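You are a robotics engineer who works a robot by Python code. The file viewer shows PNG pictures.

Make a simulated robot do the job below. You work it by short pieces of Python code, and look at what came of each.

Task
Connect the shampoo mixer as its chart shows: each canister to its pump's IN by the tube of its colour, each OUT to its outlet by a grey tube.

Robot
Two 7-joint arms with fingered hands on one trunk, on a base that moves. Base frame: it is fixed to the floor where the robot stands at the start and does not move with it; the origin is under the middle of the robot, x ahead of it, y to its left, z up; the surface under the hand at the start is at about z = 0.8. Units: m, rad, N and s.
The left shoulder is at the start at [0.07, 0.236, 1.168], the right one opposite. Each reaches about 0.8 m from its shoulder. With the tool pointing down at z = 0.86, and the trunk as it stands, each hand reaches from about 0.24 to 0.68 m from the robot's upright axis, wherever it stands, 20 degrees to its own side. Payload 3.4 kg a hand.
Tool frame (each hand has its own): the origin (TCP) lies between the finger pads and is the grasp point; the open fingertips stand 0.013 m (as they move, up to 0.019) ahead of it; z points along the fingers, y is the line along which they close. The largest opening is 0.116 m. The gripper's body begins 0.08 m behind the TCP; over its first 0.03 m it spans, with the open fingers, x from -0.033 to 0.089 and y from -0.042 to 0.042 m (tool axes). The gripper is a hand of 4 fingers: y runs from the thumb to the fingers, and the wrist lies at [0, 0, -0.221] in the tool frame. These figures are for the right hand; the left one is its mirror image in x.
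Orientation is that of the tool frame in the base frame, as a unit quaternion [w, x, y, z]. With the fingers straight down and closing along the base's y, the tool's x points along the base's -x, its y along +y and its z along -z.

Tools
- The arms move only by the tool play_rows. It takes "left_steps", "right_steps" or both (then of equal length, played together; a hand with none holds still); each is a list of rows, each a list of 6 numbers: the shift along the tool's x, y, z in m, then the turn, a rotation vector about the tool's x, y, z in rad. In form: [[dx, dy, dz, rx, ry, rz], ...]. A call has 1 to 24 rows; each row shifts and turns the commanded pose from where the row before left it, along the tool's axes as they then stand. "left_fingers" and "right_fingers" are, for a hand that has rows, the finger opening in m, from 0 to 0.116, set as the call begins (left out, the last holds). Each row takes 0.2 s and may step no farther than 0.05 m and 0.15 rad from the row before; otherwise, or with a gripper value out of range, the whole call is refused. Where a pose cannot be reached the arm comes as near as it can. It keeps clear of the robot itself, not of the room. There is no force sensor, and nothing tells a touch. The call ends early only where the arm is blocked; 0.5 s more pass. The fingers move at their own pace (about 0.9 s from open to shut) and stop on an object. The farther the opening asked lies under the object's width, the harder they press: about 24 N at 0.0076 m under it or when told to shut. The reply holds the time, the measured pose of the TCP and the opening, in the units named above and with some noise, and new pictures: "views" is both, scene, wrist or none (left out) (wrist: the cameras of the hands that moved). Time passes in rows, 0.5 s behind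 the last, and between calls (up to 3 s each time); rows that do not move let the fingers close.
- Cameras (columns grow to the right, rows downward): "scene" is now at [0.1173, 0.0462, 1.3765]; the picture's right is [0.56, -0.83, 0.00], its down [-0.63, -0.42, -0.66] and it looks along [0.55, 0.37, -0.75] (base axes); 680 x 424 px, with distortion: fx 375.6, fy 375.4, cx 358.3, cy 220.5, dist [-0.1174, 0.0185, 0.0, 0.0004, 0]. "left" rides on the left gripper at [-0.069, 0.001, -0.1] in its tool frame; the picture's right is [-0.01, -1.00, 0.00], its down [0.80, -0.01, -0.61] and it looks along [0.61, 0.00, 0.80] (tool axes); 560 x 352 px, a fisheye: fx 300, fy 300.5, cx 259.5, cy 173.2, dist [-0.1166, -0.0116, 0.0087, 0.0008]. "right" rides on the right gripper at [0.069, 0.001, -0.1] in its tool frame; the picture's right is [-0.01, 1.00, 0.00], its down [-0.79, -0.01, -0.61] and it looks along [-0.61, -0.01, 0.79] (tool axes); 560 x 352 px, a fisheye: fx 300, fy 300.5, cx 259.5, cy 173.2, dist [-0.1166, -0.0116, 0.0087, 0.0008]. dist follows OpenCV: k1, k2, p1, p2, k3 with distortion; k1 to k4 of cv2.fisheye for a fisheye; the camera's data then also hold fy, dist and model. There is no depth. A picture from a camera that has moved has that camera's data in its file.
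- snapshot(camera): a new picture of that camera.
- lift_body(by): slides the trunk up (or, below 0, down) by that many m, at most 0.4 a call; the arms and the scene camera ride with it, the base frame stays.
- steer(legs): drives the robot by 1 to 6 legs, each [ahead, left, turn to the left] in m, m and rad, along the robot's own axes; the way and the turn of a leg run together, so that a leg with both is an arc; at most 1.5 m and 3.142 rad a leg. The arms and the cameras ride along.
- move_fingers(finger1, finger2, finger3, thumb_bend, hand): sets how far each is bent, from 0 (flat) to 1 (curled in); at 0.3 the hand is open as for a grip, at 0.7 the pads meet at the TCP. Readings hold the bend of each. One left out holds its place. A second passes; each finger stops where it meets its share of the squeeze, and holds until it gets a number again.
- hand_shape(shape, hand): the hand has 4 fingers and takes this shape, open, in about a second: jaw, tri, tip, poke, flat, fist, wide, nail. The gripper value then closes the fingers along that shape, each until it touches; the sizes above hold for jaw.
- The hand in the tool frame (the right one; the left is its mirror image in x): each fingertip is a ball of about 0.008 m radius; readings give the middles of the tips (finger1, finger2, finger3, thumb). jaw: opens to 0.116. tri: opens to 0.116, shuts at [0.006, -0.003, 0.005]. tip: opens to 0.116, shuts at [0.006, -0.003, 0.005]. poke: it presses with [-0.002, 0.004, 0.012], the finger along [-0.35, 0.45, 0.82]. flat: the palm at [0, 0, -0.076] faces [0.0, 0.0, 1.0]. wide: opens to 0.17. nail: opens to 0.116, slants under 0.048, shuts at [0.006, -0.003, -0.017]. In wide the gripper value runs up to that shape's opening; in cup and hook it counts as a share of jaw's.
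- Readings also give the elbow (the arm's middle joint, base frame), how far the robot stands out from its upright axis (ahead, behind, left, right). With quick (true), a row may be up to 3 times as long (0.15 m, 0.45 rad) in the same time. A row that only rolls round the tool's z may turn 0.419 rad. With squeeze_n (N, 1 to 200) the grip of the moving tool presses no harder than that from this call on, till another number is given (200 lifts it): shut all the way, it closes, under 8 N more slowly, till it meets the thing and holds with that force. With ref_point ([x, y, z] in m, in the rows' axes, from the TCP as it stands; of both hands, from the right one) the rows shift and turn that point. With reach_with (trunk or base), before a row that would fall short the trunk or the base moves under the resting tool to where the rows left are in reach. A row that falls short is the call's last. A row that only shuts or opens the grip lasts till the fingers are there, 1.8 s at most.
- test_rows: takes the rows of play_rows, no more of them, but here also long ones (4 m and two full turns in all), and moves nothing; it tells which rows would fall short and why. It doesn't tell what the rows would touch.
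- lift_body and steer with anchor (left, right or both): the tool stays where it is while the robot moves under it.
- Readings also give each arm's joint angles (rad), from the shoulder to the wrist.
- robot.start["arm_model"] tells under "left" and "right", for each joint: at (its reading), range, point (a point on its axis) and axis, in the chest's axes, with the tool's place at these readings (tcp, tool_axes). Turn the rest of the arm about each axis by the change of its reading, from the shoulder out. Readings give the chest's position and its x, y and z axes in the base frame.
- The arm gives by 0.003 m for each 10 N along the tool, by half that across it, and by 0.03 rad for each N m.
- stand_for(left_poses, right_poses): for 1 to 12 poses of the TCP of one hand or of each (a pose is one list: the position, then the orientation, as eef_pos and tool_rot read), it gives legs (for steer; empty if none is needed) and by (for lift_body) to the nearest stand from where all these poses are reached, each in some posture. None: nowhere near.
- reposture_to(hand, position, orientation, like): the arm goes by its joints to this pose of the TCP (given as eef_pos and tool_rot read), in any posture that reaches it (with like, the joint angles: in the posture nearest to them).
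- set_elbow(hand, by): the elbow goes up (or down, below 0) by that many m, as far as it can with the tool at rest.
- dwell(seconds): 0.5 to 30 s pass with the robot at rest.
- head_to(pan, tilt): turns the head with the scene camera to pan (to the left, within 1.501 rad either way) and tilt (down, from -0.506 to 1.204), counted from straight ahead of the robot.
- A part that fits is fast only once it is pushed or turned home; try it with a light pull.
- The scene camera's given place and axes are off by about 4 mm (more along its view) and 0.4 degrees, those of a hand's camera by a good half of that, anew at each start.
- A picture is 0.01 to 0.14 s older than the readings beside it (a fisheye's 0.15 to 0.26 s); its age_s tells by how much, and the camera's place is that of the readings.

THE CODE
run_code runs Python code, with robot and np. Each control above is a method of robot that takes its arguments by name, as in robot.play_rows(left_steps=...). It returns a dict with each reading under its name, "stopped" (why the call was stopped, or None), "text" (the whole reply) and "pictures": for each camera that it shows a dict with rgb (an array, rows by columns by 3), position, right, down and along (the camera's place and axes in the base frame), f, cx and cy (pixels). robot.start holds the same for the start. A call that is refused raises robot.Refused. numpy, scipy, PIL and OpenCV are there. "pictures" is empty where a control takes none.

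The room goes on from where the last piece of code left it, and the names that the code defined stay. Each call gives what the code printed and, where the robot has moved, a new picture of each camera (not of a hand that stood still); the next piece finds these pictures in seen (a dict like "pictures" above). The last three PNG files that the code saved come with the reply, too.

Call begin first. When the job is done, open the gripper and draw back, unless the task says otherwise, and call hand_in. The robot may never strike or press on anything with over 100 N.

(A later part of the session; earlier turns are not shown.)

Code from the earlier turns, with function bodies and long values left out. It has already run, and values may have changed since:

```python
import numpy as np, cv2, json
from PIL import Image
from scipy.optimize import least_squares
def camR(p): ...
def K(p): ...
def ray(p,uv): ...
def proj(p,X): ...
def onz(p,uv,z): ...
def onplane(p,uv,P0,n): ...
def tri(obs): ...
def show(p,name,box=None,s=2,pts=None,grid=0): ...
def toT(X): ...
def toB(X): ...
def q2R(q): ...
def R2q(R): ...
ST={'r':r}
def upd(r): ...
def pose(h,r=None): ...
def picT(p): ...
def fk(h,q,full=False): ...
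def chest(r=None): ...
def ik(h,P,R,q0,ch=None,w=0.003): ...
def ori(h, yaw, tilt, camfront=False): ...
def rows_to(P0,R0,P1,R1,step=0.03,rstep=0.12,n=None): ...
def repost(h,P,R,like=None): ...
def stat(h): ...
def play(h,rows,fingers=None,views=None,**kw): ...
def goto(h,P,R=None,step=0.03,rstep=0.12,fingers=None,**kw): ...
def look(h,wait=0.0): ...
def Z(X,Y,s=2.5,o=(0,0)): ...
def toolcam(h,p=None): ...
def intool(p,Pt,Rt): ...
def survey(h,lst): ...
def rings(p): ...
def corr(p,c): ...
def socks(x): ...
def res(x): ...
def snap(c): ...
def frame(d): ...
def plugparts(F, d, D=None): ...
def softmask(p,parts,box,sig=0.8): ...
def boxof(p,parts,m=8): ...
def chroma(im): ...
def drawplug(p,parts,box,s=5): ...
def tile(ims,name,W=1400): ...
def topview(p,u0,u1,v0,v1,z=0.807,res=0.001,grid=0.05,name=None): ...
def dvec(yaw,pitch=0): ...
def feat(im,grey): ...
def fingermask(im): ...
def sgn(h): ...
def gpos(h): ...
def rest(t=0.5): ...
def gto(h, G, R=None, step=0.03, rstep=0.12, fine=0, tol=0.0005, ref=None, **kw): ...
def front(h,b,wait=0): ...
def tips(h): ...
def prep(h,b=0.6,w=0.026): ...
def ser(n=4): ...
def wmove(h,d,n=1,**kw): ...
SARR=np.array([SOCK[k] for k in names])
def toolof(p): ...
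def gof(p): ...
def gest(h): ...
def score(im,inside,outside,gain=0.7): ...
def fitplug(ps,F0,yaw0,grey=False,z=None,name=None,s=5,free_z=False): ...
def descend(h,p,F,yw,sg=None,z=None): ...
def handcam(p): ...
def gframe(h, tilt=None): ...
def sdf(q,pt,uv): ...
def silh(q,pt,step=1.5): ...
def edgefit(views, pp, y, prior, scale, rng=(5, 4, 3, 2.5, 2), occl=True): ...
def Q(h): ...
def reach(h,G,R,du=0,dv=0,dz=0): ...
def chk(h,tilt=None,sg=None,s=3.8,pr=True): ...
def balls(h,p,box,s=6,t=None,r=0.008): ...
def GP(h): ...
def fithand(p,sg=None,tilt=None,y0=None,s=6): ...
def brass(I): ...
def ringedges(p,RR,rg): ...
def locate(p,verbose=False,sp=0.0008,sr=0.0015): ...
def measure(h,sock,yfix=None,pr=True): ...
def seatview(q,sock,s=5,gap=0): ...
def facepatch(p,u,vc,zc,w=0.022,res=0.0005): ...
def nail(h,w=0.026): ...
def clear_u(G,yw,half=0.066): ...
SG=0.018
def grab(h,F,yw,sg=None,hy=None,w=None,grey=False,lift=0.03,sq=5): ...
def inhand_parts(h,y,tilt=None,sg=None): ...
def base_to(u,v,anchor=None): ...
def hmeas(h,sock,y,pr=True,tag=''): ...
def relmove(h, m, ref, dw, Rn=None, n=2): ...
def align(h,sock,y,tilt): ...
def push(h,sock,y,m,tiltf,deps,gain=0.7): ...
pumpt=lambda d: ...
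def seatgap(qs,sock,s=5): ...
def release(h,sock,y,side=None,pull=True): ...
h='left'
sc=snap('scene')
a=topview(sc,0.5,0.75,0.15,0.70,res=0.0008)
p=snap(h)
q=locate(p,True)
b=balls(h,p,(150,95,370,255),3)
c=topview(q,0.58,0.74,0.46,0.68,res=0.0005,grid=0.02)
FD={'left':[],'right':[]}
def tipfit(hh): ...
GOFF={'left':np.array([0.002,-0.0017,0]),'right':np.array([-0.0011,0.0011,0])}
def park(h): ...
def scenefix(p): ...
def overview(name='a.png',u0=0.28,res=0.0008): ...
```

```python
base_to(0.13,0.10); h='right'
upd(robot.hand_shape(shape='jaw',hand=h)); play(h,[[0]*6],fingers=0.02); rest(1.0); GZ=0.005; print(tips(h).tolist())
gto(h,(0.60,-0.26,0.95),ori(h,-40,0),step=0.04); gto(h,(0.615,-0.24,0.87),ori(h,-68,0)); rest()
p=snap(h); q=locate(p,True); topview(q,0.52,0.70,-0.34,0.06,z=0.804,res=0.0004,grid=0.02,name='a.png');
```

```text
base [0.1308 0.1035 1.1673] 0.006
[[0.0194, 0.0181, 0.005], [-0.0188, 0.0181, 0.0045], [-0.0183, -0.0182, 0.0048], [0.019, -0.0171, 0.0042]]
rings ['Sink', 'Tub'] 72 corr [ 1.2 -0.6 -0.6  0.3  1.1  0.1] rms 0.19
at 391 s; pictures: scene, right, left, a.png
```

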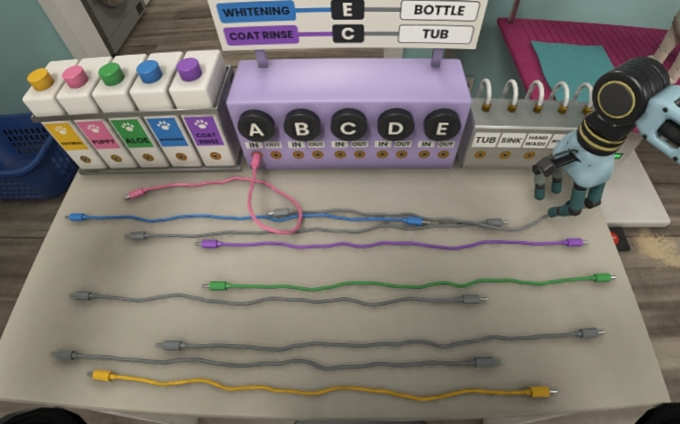

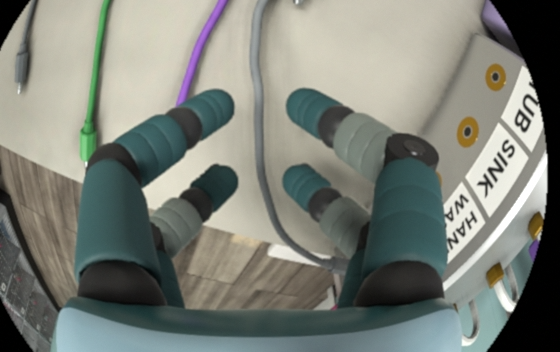

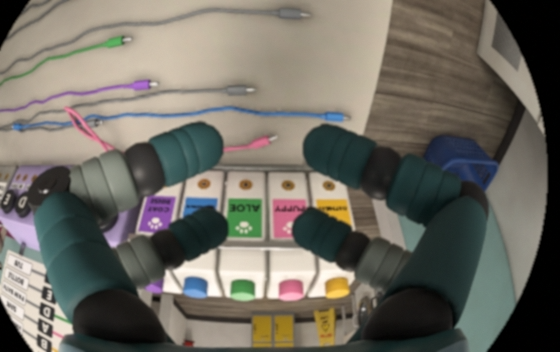

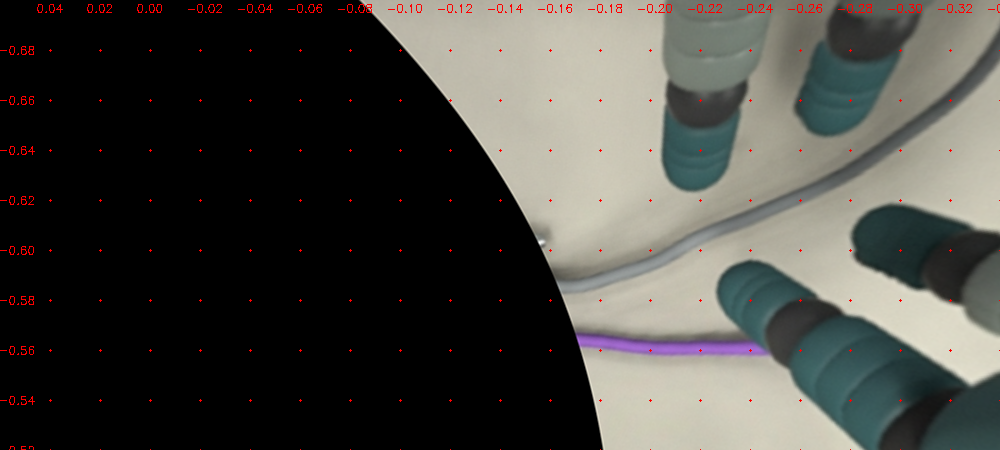

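```python
def down(h,G,yaw,tilt=0,z=0.8095):
    gto(h,(G[0],G[1],0.835),ori(h,yaw,tilt)); rest(); g,p=gest(h)
    wmove(h,(G[0]-g[0],G[1]-g[1],0.816-g[2]),3); rest(); g,p=gest(h)
    wmove(h,(G[0]-g[0],G[1]-g[1],z-g[2]),2); rest(); g,p=gest(h); print('down at',g); return p
p=down(h,(0.612,-0.232),-66); BX=(190,60,330,240); ims=[show(p,None,BX,2.4)]
play(h,[[0]*6],fingers=0.0,squeeze_n=8); rest(); ims.append(show(snap(h),None,BX,2.4)); print(tips(h).tolist())
wmove(h,(0,0,0.024),3); rest(); ims.append(show(snap(h),None,BX,2.4)); print(tips(h).tolist())
tile(ims,'a.png')
```

```text
down at [ 0.6113 -0.2311  0.8093]
[[0.0193, 0.0054, 0.0056], [-0.0185, 0.0049, 0.0058], [-0.0192, -0.006, 0.006], [0.0185, -0.007, 0.0052]]
[[0.0193, 0.0054, 0.0056], [-0.0185, 0.0049, 0.0058], [-0.0192, -0.006, 0.006], [0.0185, -0.007, 0.0052]]
at 399 s; pictures: scene, right, a.png
```

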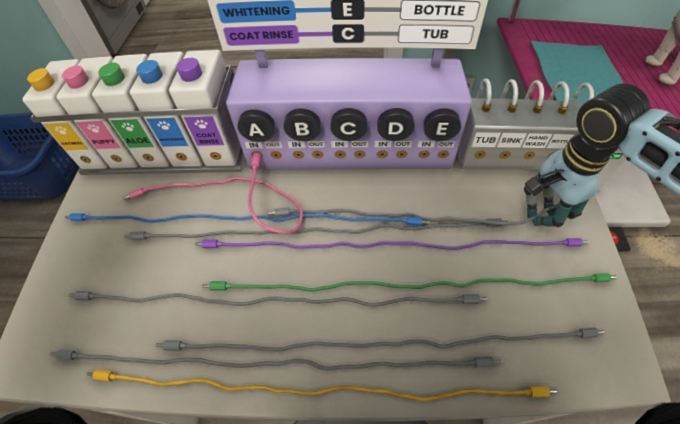

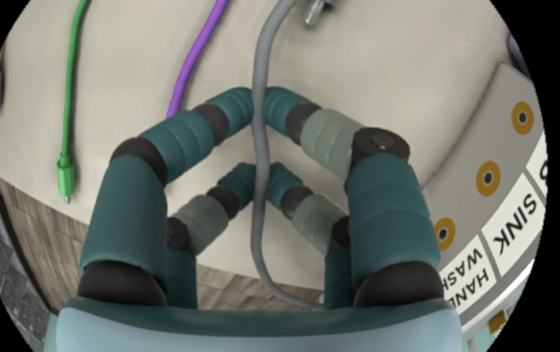

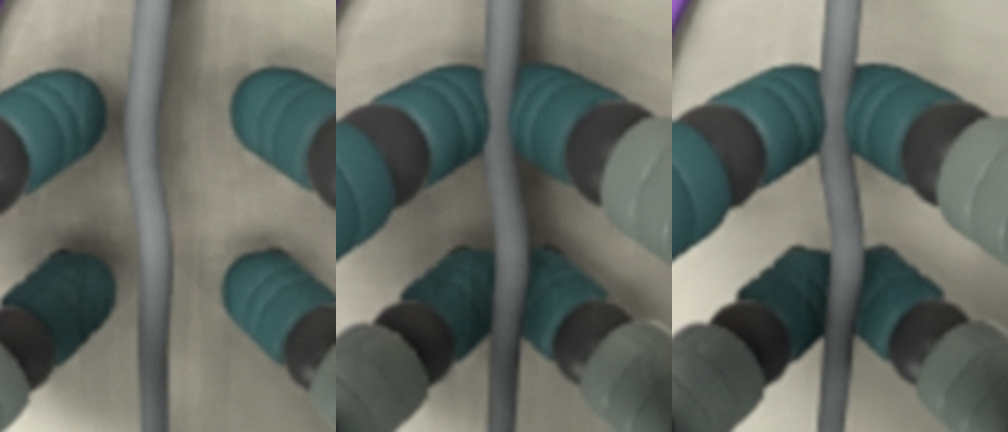

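```python
gto(h,(0.625,-0.245,0.90),ori(h,-70,0),step=0.015)
gto(h,(0.668,-0.25,0.905),ori(h,-75,0),step=0.015); rest(); a=show(snap('scene'),None,(340,130,680,280),3)
gto(h,(0.660,-0.245,0.82),ori(h,-70,0),step=0.012); rest()
play(h,[[0]*6],fingers=0.02); rest(); wmove(h,(-0.02,0,0.05),4)
gto(h,(0.56,-0.10,0.93),ori(h,0,0),step=0.04); play(h,[[0]*6],fingers=0.11); rest(1.0)
q=locate(snap(h),True); b=topview(q,0.52,0.73,-0.34,0.16,z=0.806,res=0.0005,grid=0.02); tile([a,b],'a.png')
```

```text
rings ['Eout', 'Sink', 'Tub'] 108 corr [ 0.7  0.4  0.3 -0.5  0.7 -0.5] rms 0.2
at 413 s; pictures: scene, right, a.png
```

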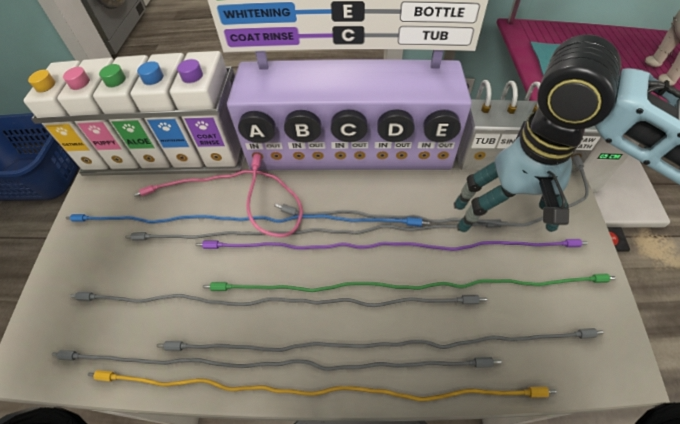

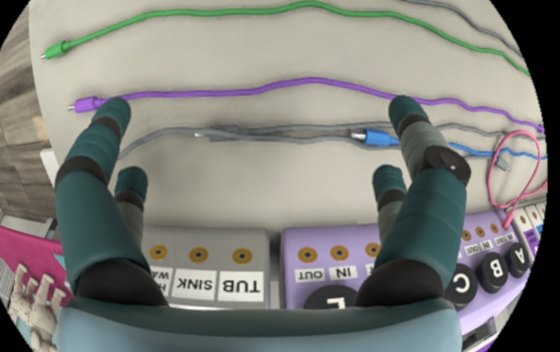

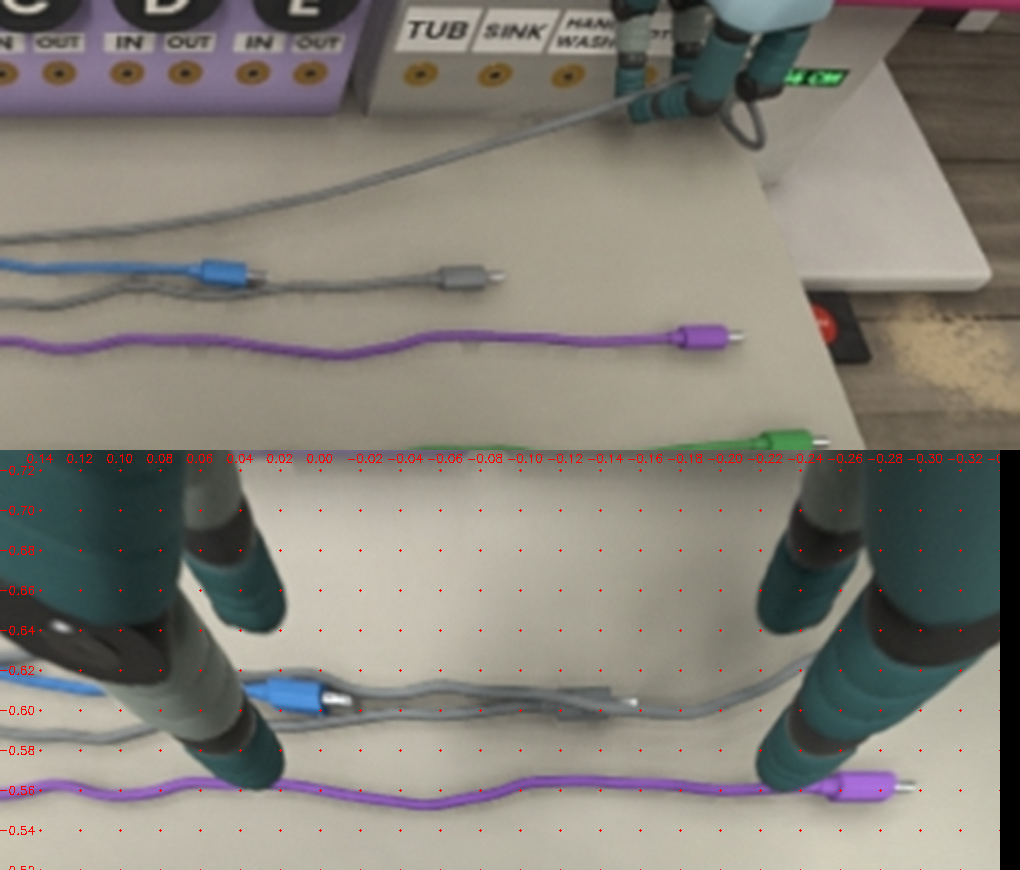

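```python
gto(h,(0.60,0.14,0.93),ori(h,20,0),step=0.04); rest(); q=locate(snap(h),True); a=topview(q,0.54,0.73,0.0,0.36,z=0.806,res=0.0005,grid=0.02)
gto(h,(0.64,0.19,0.91),ori(h,70,0),step=0.04); rest(); q2=locate(snap(h),True); b=topview(q2,0.54,0.73,0.06,0.36,z=0.806,res=0.0005,grid=0.02); tile([a,b],'a.png')
```

```text
rings ['Aout', 'Bin', 'Bout', 'Cin', 'Cout', 'Din', 'Dout', 'Eout'] 224 corr [ 0.1  0.3 -0.6 -0.9  0.1  0.2] rms 0.2
rings ['Ain', 'Aout', 'Bin', 'Bout', 'Cout', 'Din'] 183 corr [-1.6 -0.4 -0.5 -0.3 -1.5 -0.8] rms 0.19
at 419 s; pictures: scene, right, a.png
```

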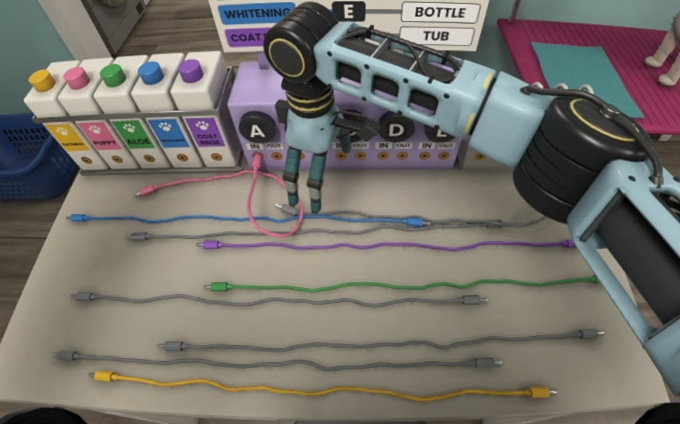

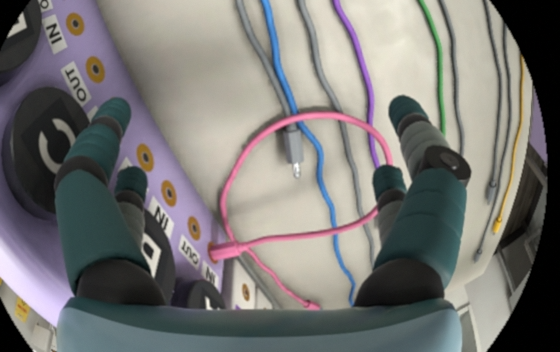

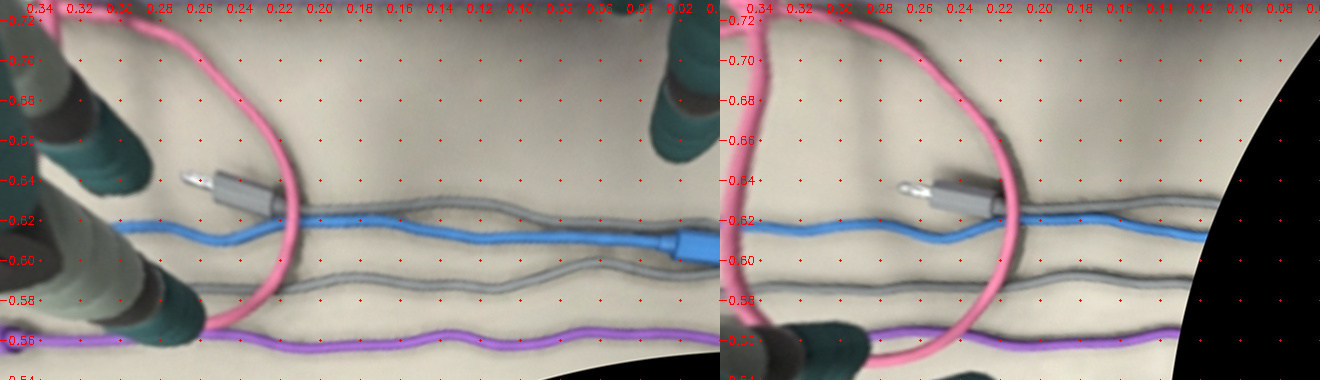

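```python
gto(h,(0.62,0.13,0.90),ori(h,85,0),step=0.03)
nail(h,0.014); front(h,0.665,2.0); front(h,0.665,0.5); print(tips(h).tolist()); GZ=0.005
gto(h,(0.63,0.128,0.84),ori(h,90,0)); rest(); p=snap(h); q=locate(p,True)
topview(q,0.58,0.68,0.06,0.20,z=0.804,res=0.00025,grid=0.01,name='a.png'); print(gof(q))
```

```text
[[0.0193, 0.0151, -0.0181], [-0.0198, 0.0068, -0.0015], [-0.0186, -0.0068, -0.0017], [0.0192, -0.0151, -0.0164]]
rings ['Cout', 'Din', 'Dout'] 83 corr [-2.   0.1 -1.3 -0.5 -1.9 -0.8] rms 0.17
[0.6311 0.1273 0.8375]
at 431 s; pictures: scene, right, a.png
```

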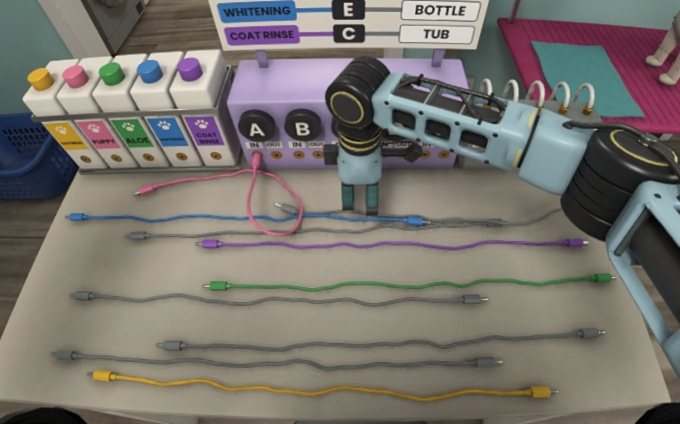

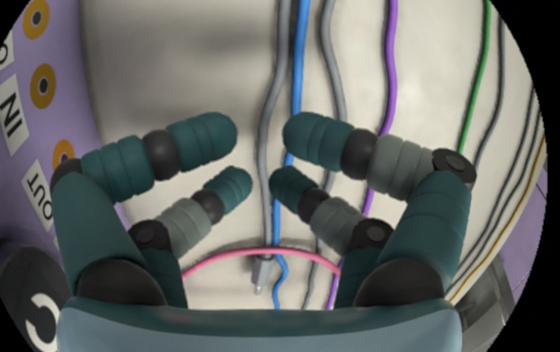

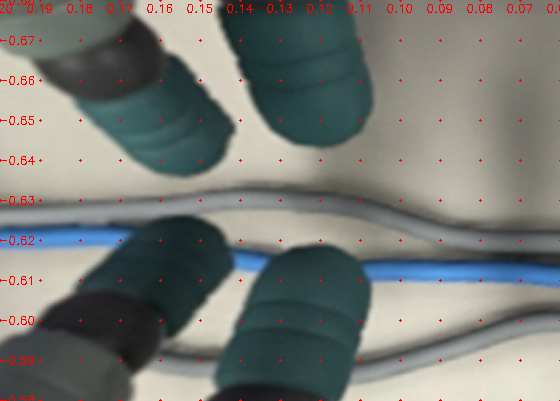

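```python
print(tips(h).tolist()); t=tips(h); half=(t[1,1]-t[2,1])/2; GZ=float(t[1:3,2].mean())
g=gof(q); wmove(h,(0.6218+half-g[0],0.126-g[1],0.817-g[2]),4); rest(); q=locate(snap(h)); g=gof(q); print(g)
wmove(h,(0.6218+half-g[0],0,0.8098-g[2]),2); rest(); p=snap(h); print(gof(locate(p))); BX=(190,90,330,270); ims=[show(p,None,BX,2.4)]
front(h,0.74,1.0); ims.append(show(snap(h),None,BX,2.4)); print(tips(h).tolist())
wmove(h,(0.004,0,0.008),2); rest(); ims.append(show(snap(h),None,BX,2.4)); tile(ims,'a.png')
```

```text
[[0.0193, 0.0151, -0.0181], [-0.0193, 0.0119, 0.0043], [-0.0182, -0.0117, 0.0027], [0.0192, -0.0151, -0.0164]]
[0.6326 0.1276 0.8166]
[0.6351 0.1274 0.811 ]
[[0.0193, 0.0151, -0.0181], [-0.0199, 0.006, 0.0021], [-0.0194, -0.0068, 0.0024], [0.0192, -0.0151, -0.0164]]
at 438 s; pictures: scene, right, a.png
```

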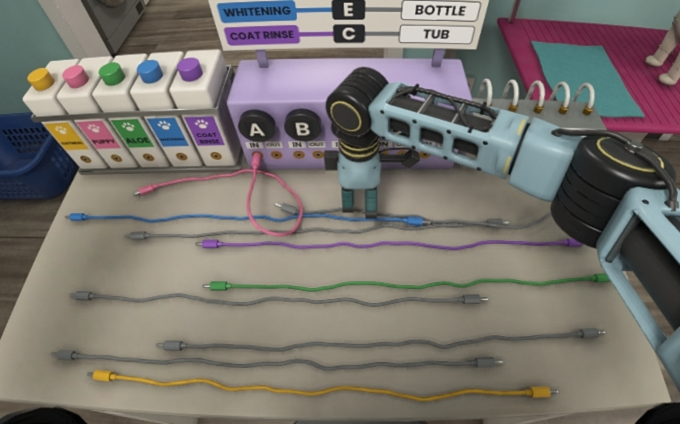

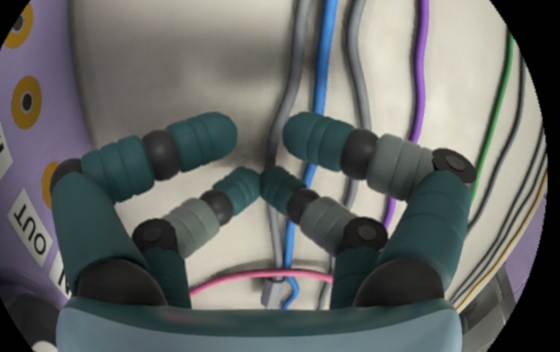

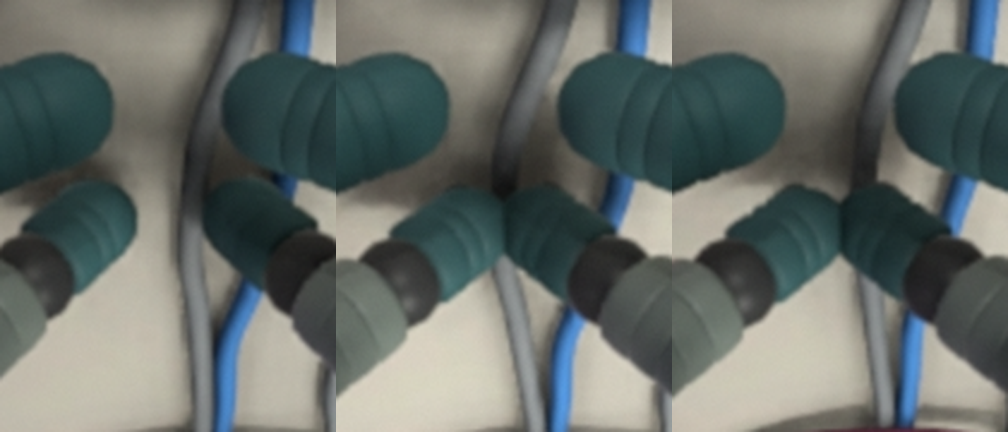

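```python
front(h,0.66,1.5); t=tips(h); print(t.tolist()); half=(t[1,1]-t[2,1])/2; GZ=0.005
g=gof(locate(snap(h))); wmove(h,(0.6225+half-g[0],0.127-g[1],0.815-g[2]),2); rest(); g=gof(locate(snap(h))); print(g)
wmove(h,(0.6225+half-g[0],0,0.8078-g[2]),2); rest(); p=snap(h); print(gof(locate(p)),tips(h).tolist()); ims=[show(p,None,BX,2.4)]
front(h,0.72,1.0); ims.append(show(snap(h),None,BX,2.4)); print(tips(h).tolist())
wmove(h,(0.004,0,0.010),2); rest(); ims.append(show(snap(h),None,BX,2.4)); tile(ims,'a.png')
```

```text
[[0.0193, 0.0151, -0.0181], [-0.0192, 0.0137, 0.0045], [-0.0181, -0.0139, 0.005], [0.0192, -0.0151, -0.0164]]
[0.6363 0.1268 0.8154]
[0.637  0.1266 0.8086] [[0.0193, 0.0151, -0.0181], [-0.0187, 0.0127, 0.0052], [-0.0191, -0.0127, 0.0046], [0.0192, -0.0151, -0.0164]]
[[0.0193, 0.0151, -0.0181], [-0.0186, 0.0114, 0.0053], [-0.0184, -0.0109, 0.0051], [0.0192, -0.0151, -0.0164]]
at 446 s; pictures: scene, a.png
```

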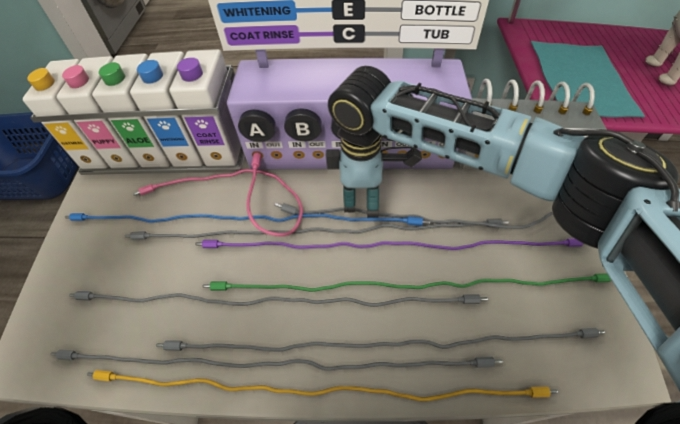

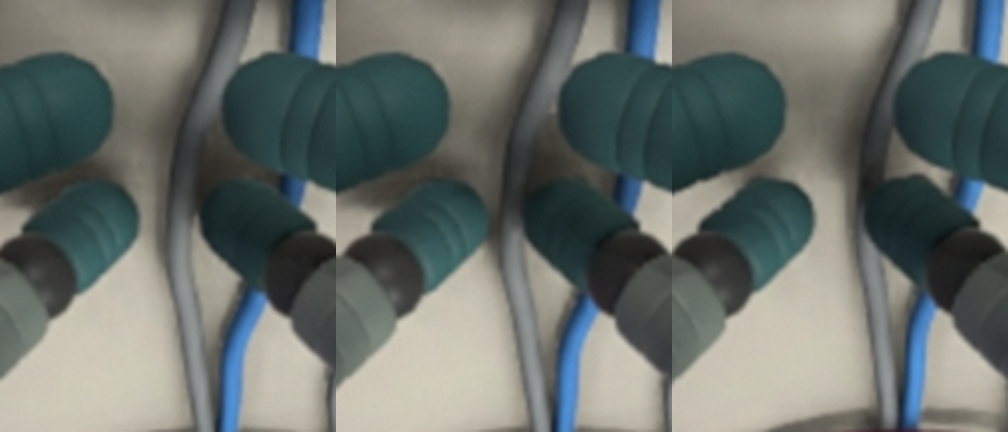

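```python
wmove(h,(0,0,0.03),3)
upd(robot.hand_shape(shape='jaw',hand=h)); rest(0.5) if False else None
```

```text
at 448 s; pictures: scene, right
```

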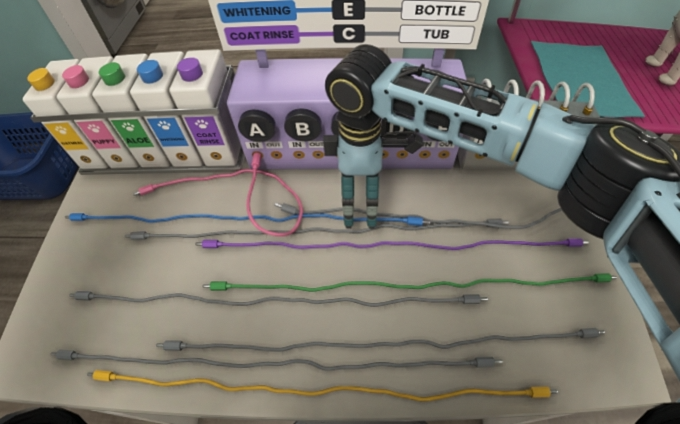

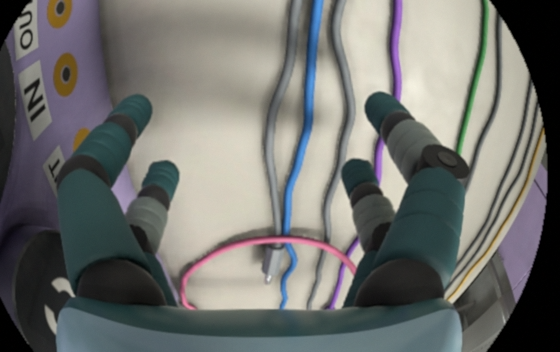

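```python
play(h,[[0]*6],fingers=0.012); rest(1.2); t=tips(h); print(t.tolist()); half=(t[:2,1].mean()-t[2:,1].mean())/2
q=locate(snap(h)); a=topview(q,0.59,0.67,0.07,0.19,z=0.804,res=0.0003,grid=0.01)
p=down(h,(0.6255+half,0.141),84,z=0.8095); BX=(190,60,330,240); ims=[a,show(p,None,BX,2.2)]
play(h,[[0]*6],fingers=0.0,squeeze_n=8); rest(); ims.append(show(snap(h),None,BX,2.2)); print(tips(h).tolist())
wmove(h,(0.002,0,0.008),2); rest(); ims.append(show(snap(h),None,BX,2.2)); tile(ims,'a.png')
```

```text
[[0.0192, 0.0133, 0.005], [-0.0181, 0.0135, 0.0055], [-0.0184, -0.0139, 0.0048], [0.0192, -0.0138, 0.0036]]
down at [0.6388 0.1386 0.8103]
[[0.0187, 0.006, 0.0053], [-0.0192, 0.0071, 0.0066], [-0.0183, -0.0051, 0.0061], [0.0183, -0.0049, 0.0052]]
at 462 s; pictures: scene, right, a.png
```

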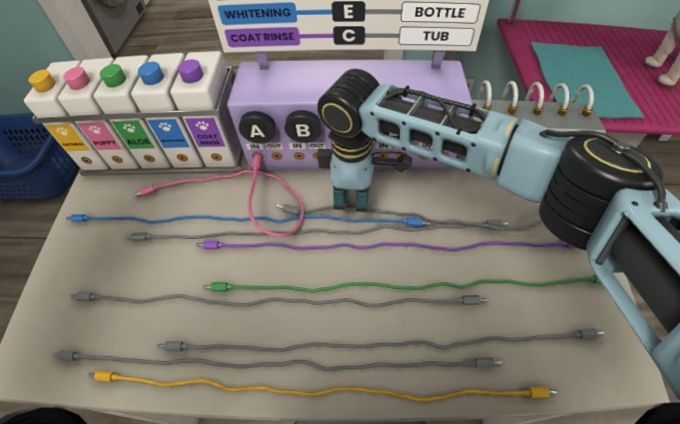

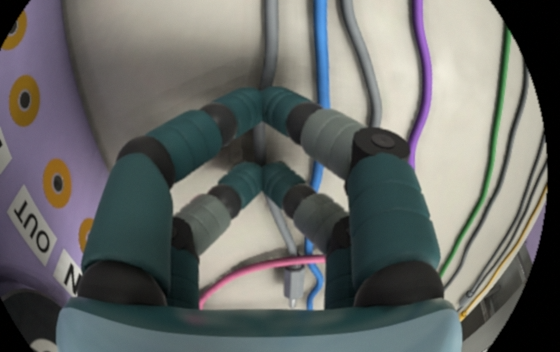

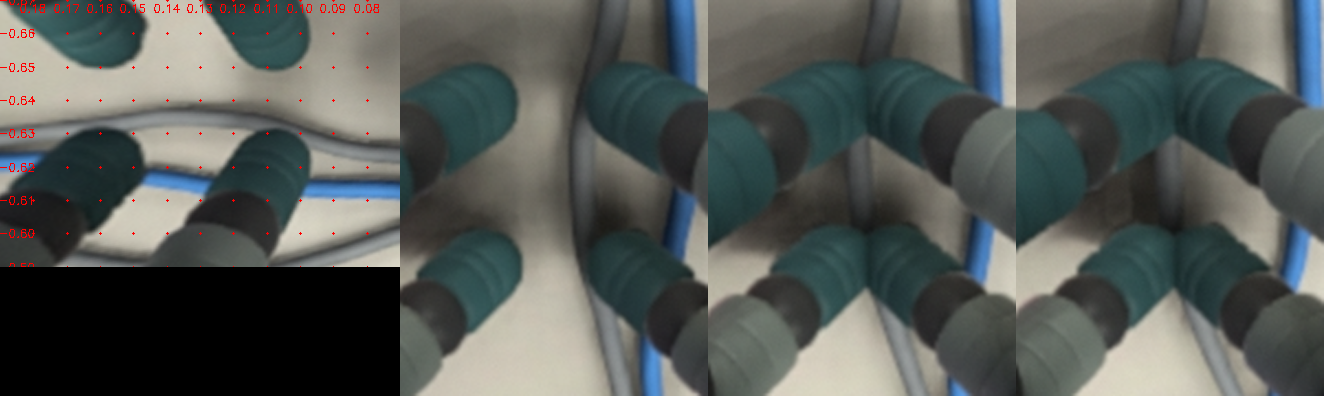

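```python
wmove(h,(0.002,-0.03,0.006),4); rest(); print(tips(h).tolist())
```

```text
[[0.0187, 0.006, 0.0053], [-0.0192, 0.0071, 0.0066], [-0.0183, -0.0051, 0.0061], [0.0183, -0.0049, 0.0052]]
at 466 s; pictures: scene, right
```

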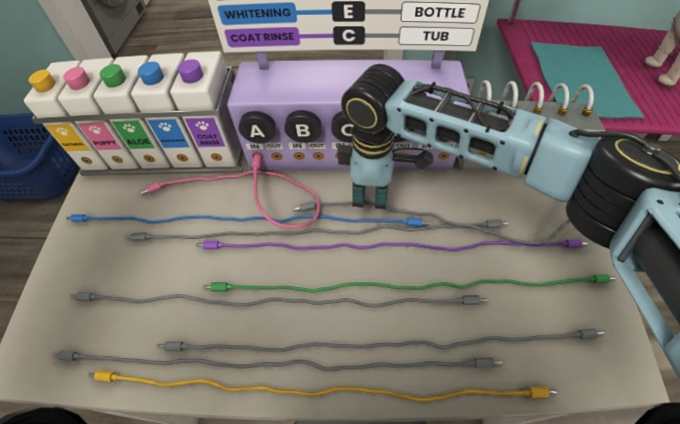

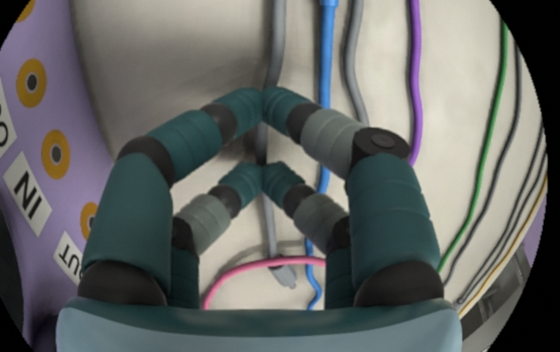

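```python
def sview(box=(100,120,620,330),s=2.5): return show(snap('scene'),None,box,s)
gto(h,(0.635,0.085,0.87),ori(h,90,0),step=0.01); rest(1); a=sview((180,130,480,270),2.3)
gto(h,(0.62,0.055,0.885),ori(h,95,0),step=0.01); rest(1); b=sview((180,130,480,270),2.3); tile([a,b],'a.png')
```

```text
at 476 s; pictures: scene, right, a.png
```

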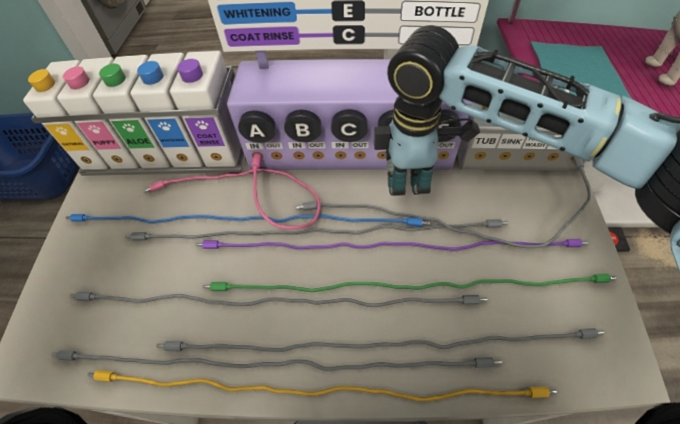

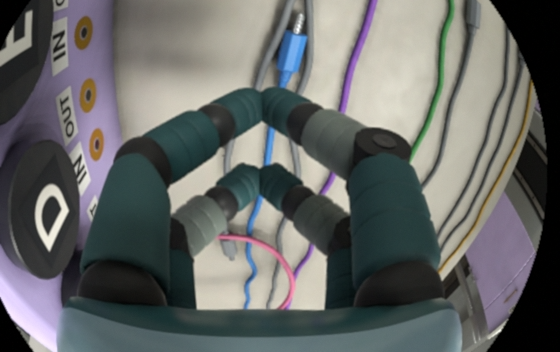

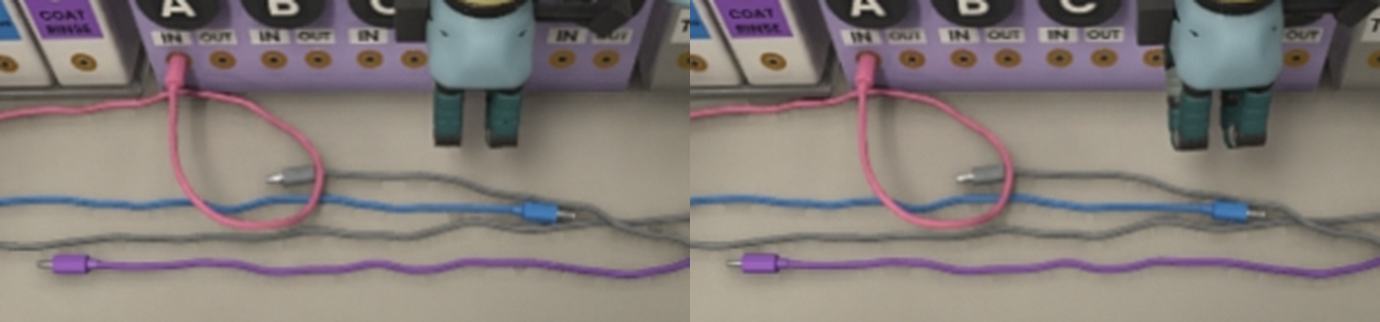

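```python
gto(h,(0.58,0.0,0.96),ori(h,30,0),step=0.04); nail(h,0.022); GZ=-0.0175; park(h)
base_to(0.13,0.27); h='left'
def rakeprep(h):
    nail(h,0.022); front(h,0.685,1.5); front(h,0.685,1.0); print(tips(h).tolist())
rakeprep(h); GZ=0.005
gto(h,(0.60,0.53,0.95),ori(h,0,15),step=0.04); gto(h,(0.68,0.50,0.865),ori(h,0,15)); rest()
q=locate(snap(h),True); topview(q,0.58,0.74,0.40,0.60,res=0.0003,grid=0.02,name='a.png');
```

```text
base [0.1315 0.2688 1.164 ] 0.004
[[-0.0188, 0.0202, -0.0167], [0.0188, 0.0111, 0.0042], [0.0191, -0.0105, 0.0049], [-0.0188, -0.0195, -0.0166]]
rings ['Ain', 'Aloe', 'Aout', 'Puppy', 'White'] 76 corr [-1.   0.5  0.9 -0.2 -0.1 -0.3] rms 0.3
at 502 s; pictures: scene, right, left, a.png
```

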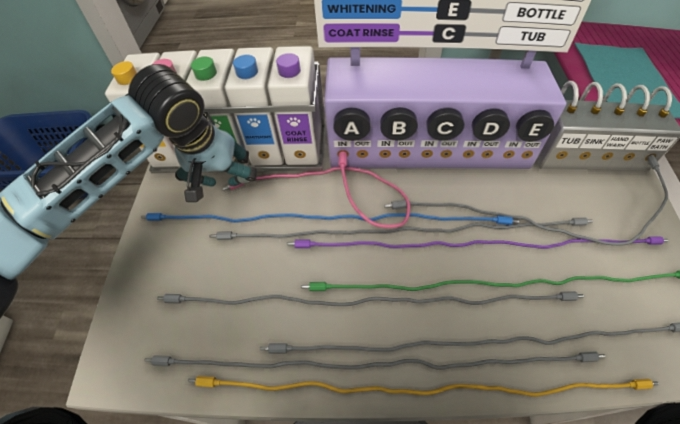

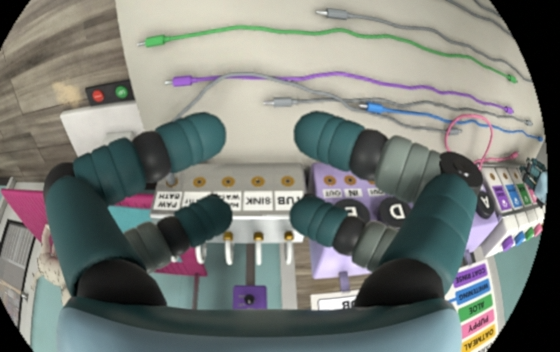

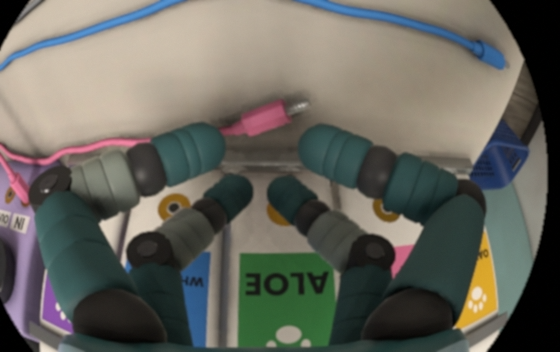

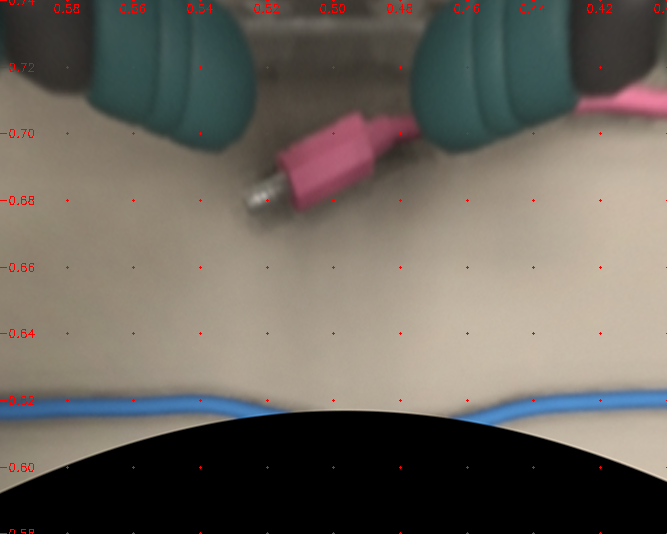

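```python
def rake(h,A,B,yaw,yaw2=None,tilt=15,z=0.8112,step=0.006,up=0.04):
    gto(h,(A[0],A[1],0.83),ori(h,yaw,tilt)); rest(); g=gof(locate(snap(h)))
    wmove(h,(A[0]-g[0],A[1]-g[1],0.817-g[2]),3); rest(); g=gof(locate(snap(h)))
    wmove(h,(A[0]-g[0],A[1]-g[1],z-g[2]),2); rest(); p=snap(h); g=gof(locate(p)); print('down',g); ims=[show(p,None,(130,80,400,260),2.5)]
    P0,R0=pose(h); R1=ori(h,yaw if yaw2 is None else yaw2,tilt); dw=np.array([B[0]-A[0],B[1]-A[1],0])
    play(h,rows_to(np.zeros(3),R0,dw+R0@GP(h)-R1@GP(h),R1,step,0.05)); rest(); p=snap(h); ims.append(show(p,None,(130,80,400,260),2.5)); print('end',gpos(h))
    wmove(h,-dw/np.linalg.norm(dw)*0.003+[0,0,0.003],1); wmove(h,(0,0,up),3); rest(); return ims
ims=rake(h,(0.7068,0.511),(0.677,0.511),10,z=0.812,up=0.05)
q=locate(snap(h)); ims.append(topview(q,0.60,0.74,0.40,0.60,res=0.0004,grid=0.02)); tile(ims,'a.png')
```

```text
down [0.7072 0.5106 0.8121]
end [0.6739 0.5118 0.8129]
at 511 s; pictures: scene, left, a.png
```

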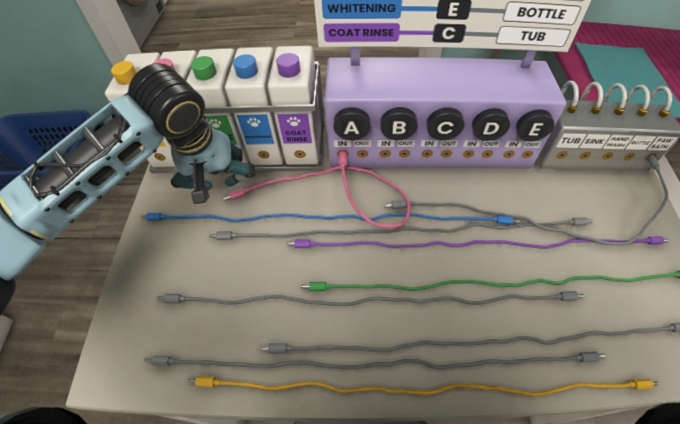

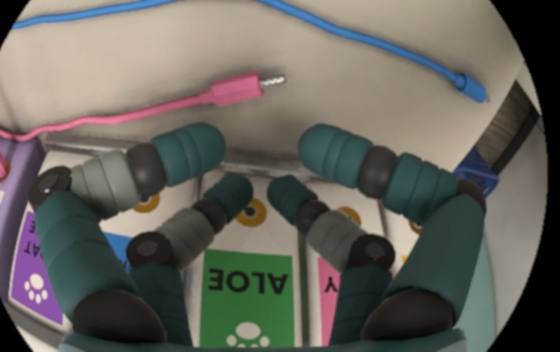

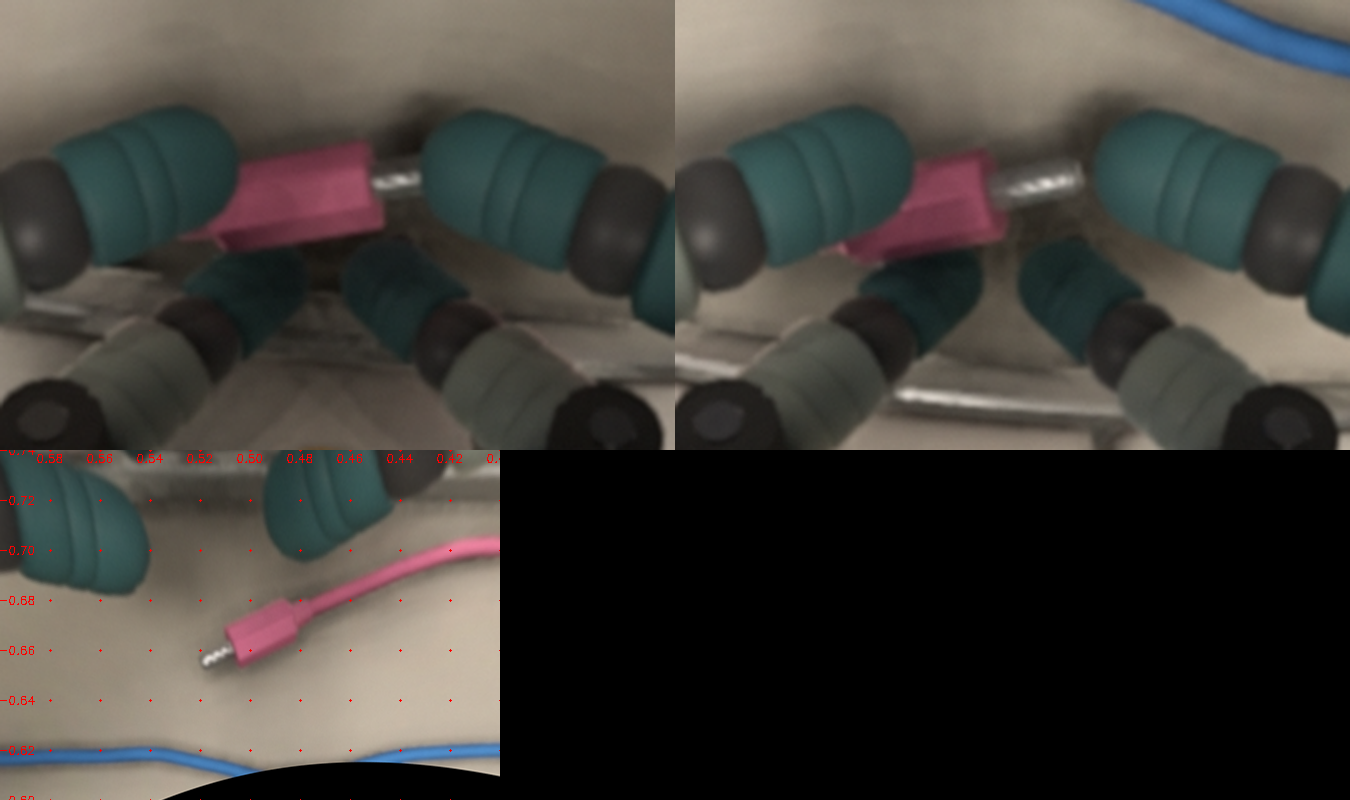

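```python
ims=rake(h,(0.703,0.462),(0.633,0.468),5,-5,tilt=10,z=0.8105,up=0.06)
q=locate(snap(h)); ims.append(topview(q,0.57,0.72,0.38,0.58,res=0.0004,grid=0.02)); tile(ims,'a.png')
```

```text
down [0.704  0.4625 0.8109]
end [0.6324 0.4699 0.8097]
at 522 s; pictures: scene, left, a.png
```

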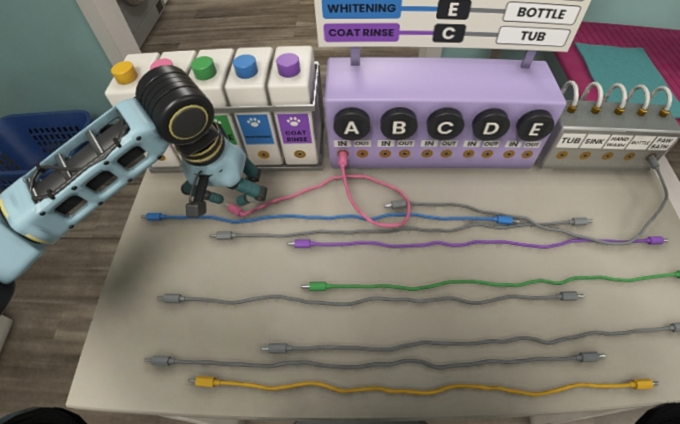

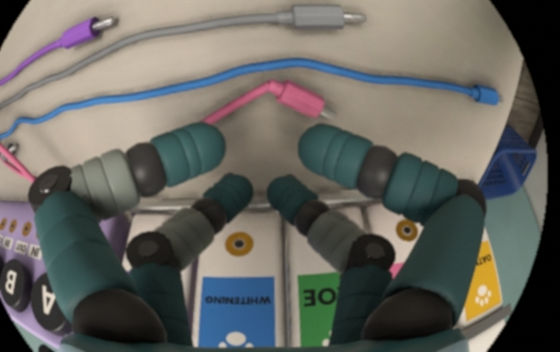

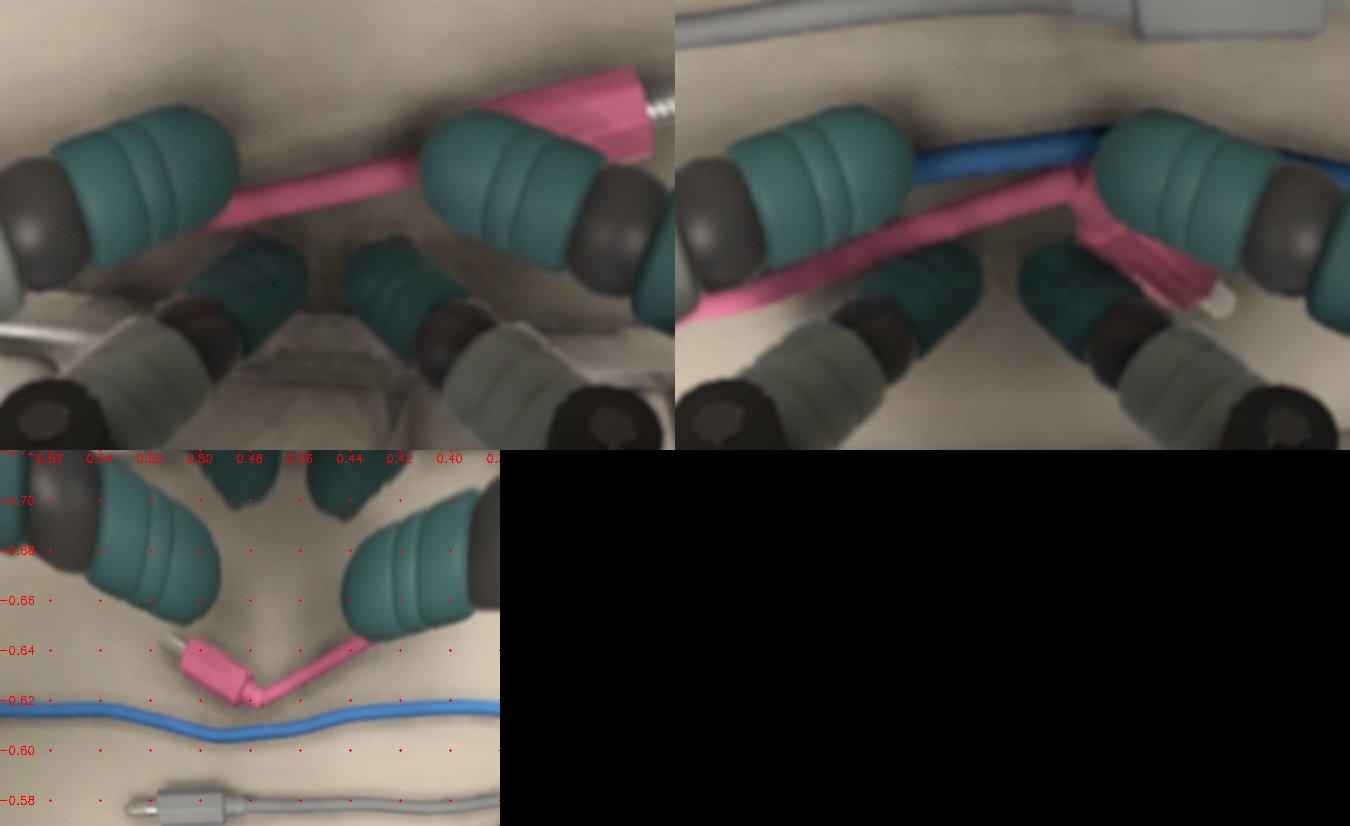

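```python
F,yw,ims=fitplug(q,(0.640,0.505),57); print(F,yw)
gto(h,(0.60,0.49,0.89),ori(h,30,0)); nail(h,0.020); GZ=-0.0175
G=F-dvec(yw)*SG; print(clear_u(G,yw)); gto(h,(G[0],G[1],0.85),ori(h,yw,0))
y=grab(h,F,yw)
```

```text
[0.6362 0.5042 0.8084] 61.0481696783876
0.698196117448701
down at [0.6253 0.4895 0.8113] plug [0.6345 0.5049 0.8084] 60.1 sg 0.0176 lat -0.0001
t 538.6 plug [-0.   3.1 -5. ] [0.8 2.1] sep 23.8 tipz [-18.6 -18.9] tipy [  8.5 -15.3]
at 539 s; pictures: scene, left, a.png
```

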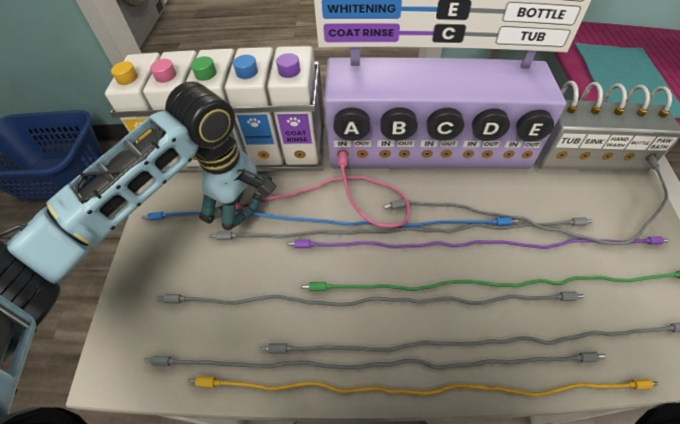

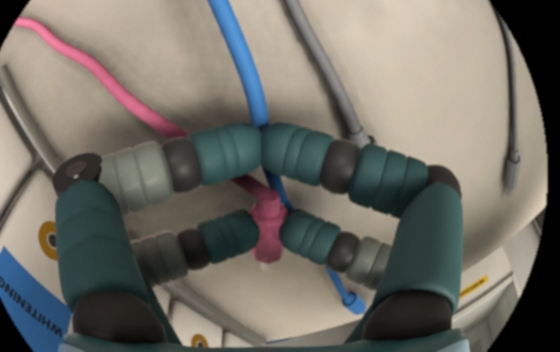

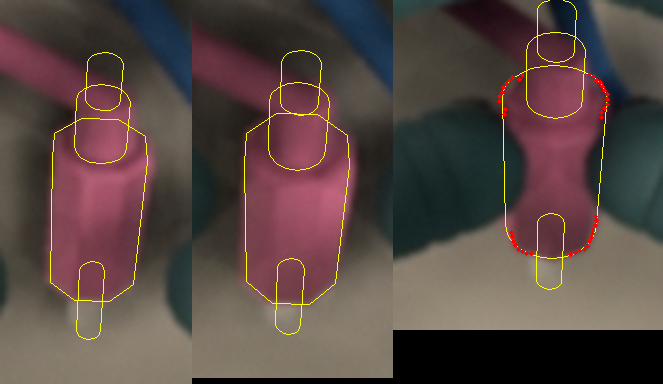

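```python
upd(robot.move_fingers(finger1=0.55,thumb_bend=0.55,hand=h)); rest(0.7); print(tips(h).tolist()); a=show(snap(h),None,(130,60,400,300),2)
wmove(h,(0,0,0.03),3); rest(); b=show(snap(h),None,(130,60,400,300),2); tile([a,b],'a.png')
```

```text
[[-0.0194, 0.0073, -0.0142], [0.0195, 0.0085, -0.0186], [0.0194, -0.0153, -0.0189], [-0.0193, -0.0097, -0.0119]]
at 542 s; pictures: scene, left, a.png
```

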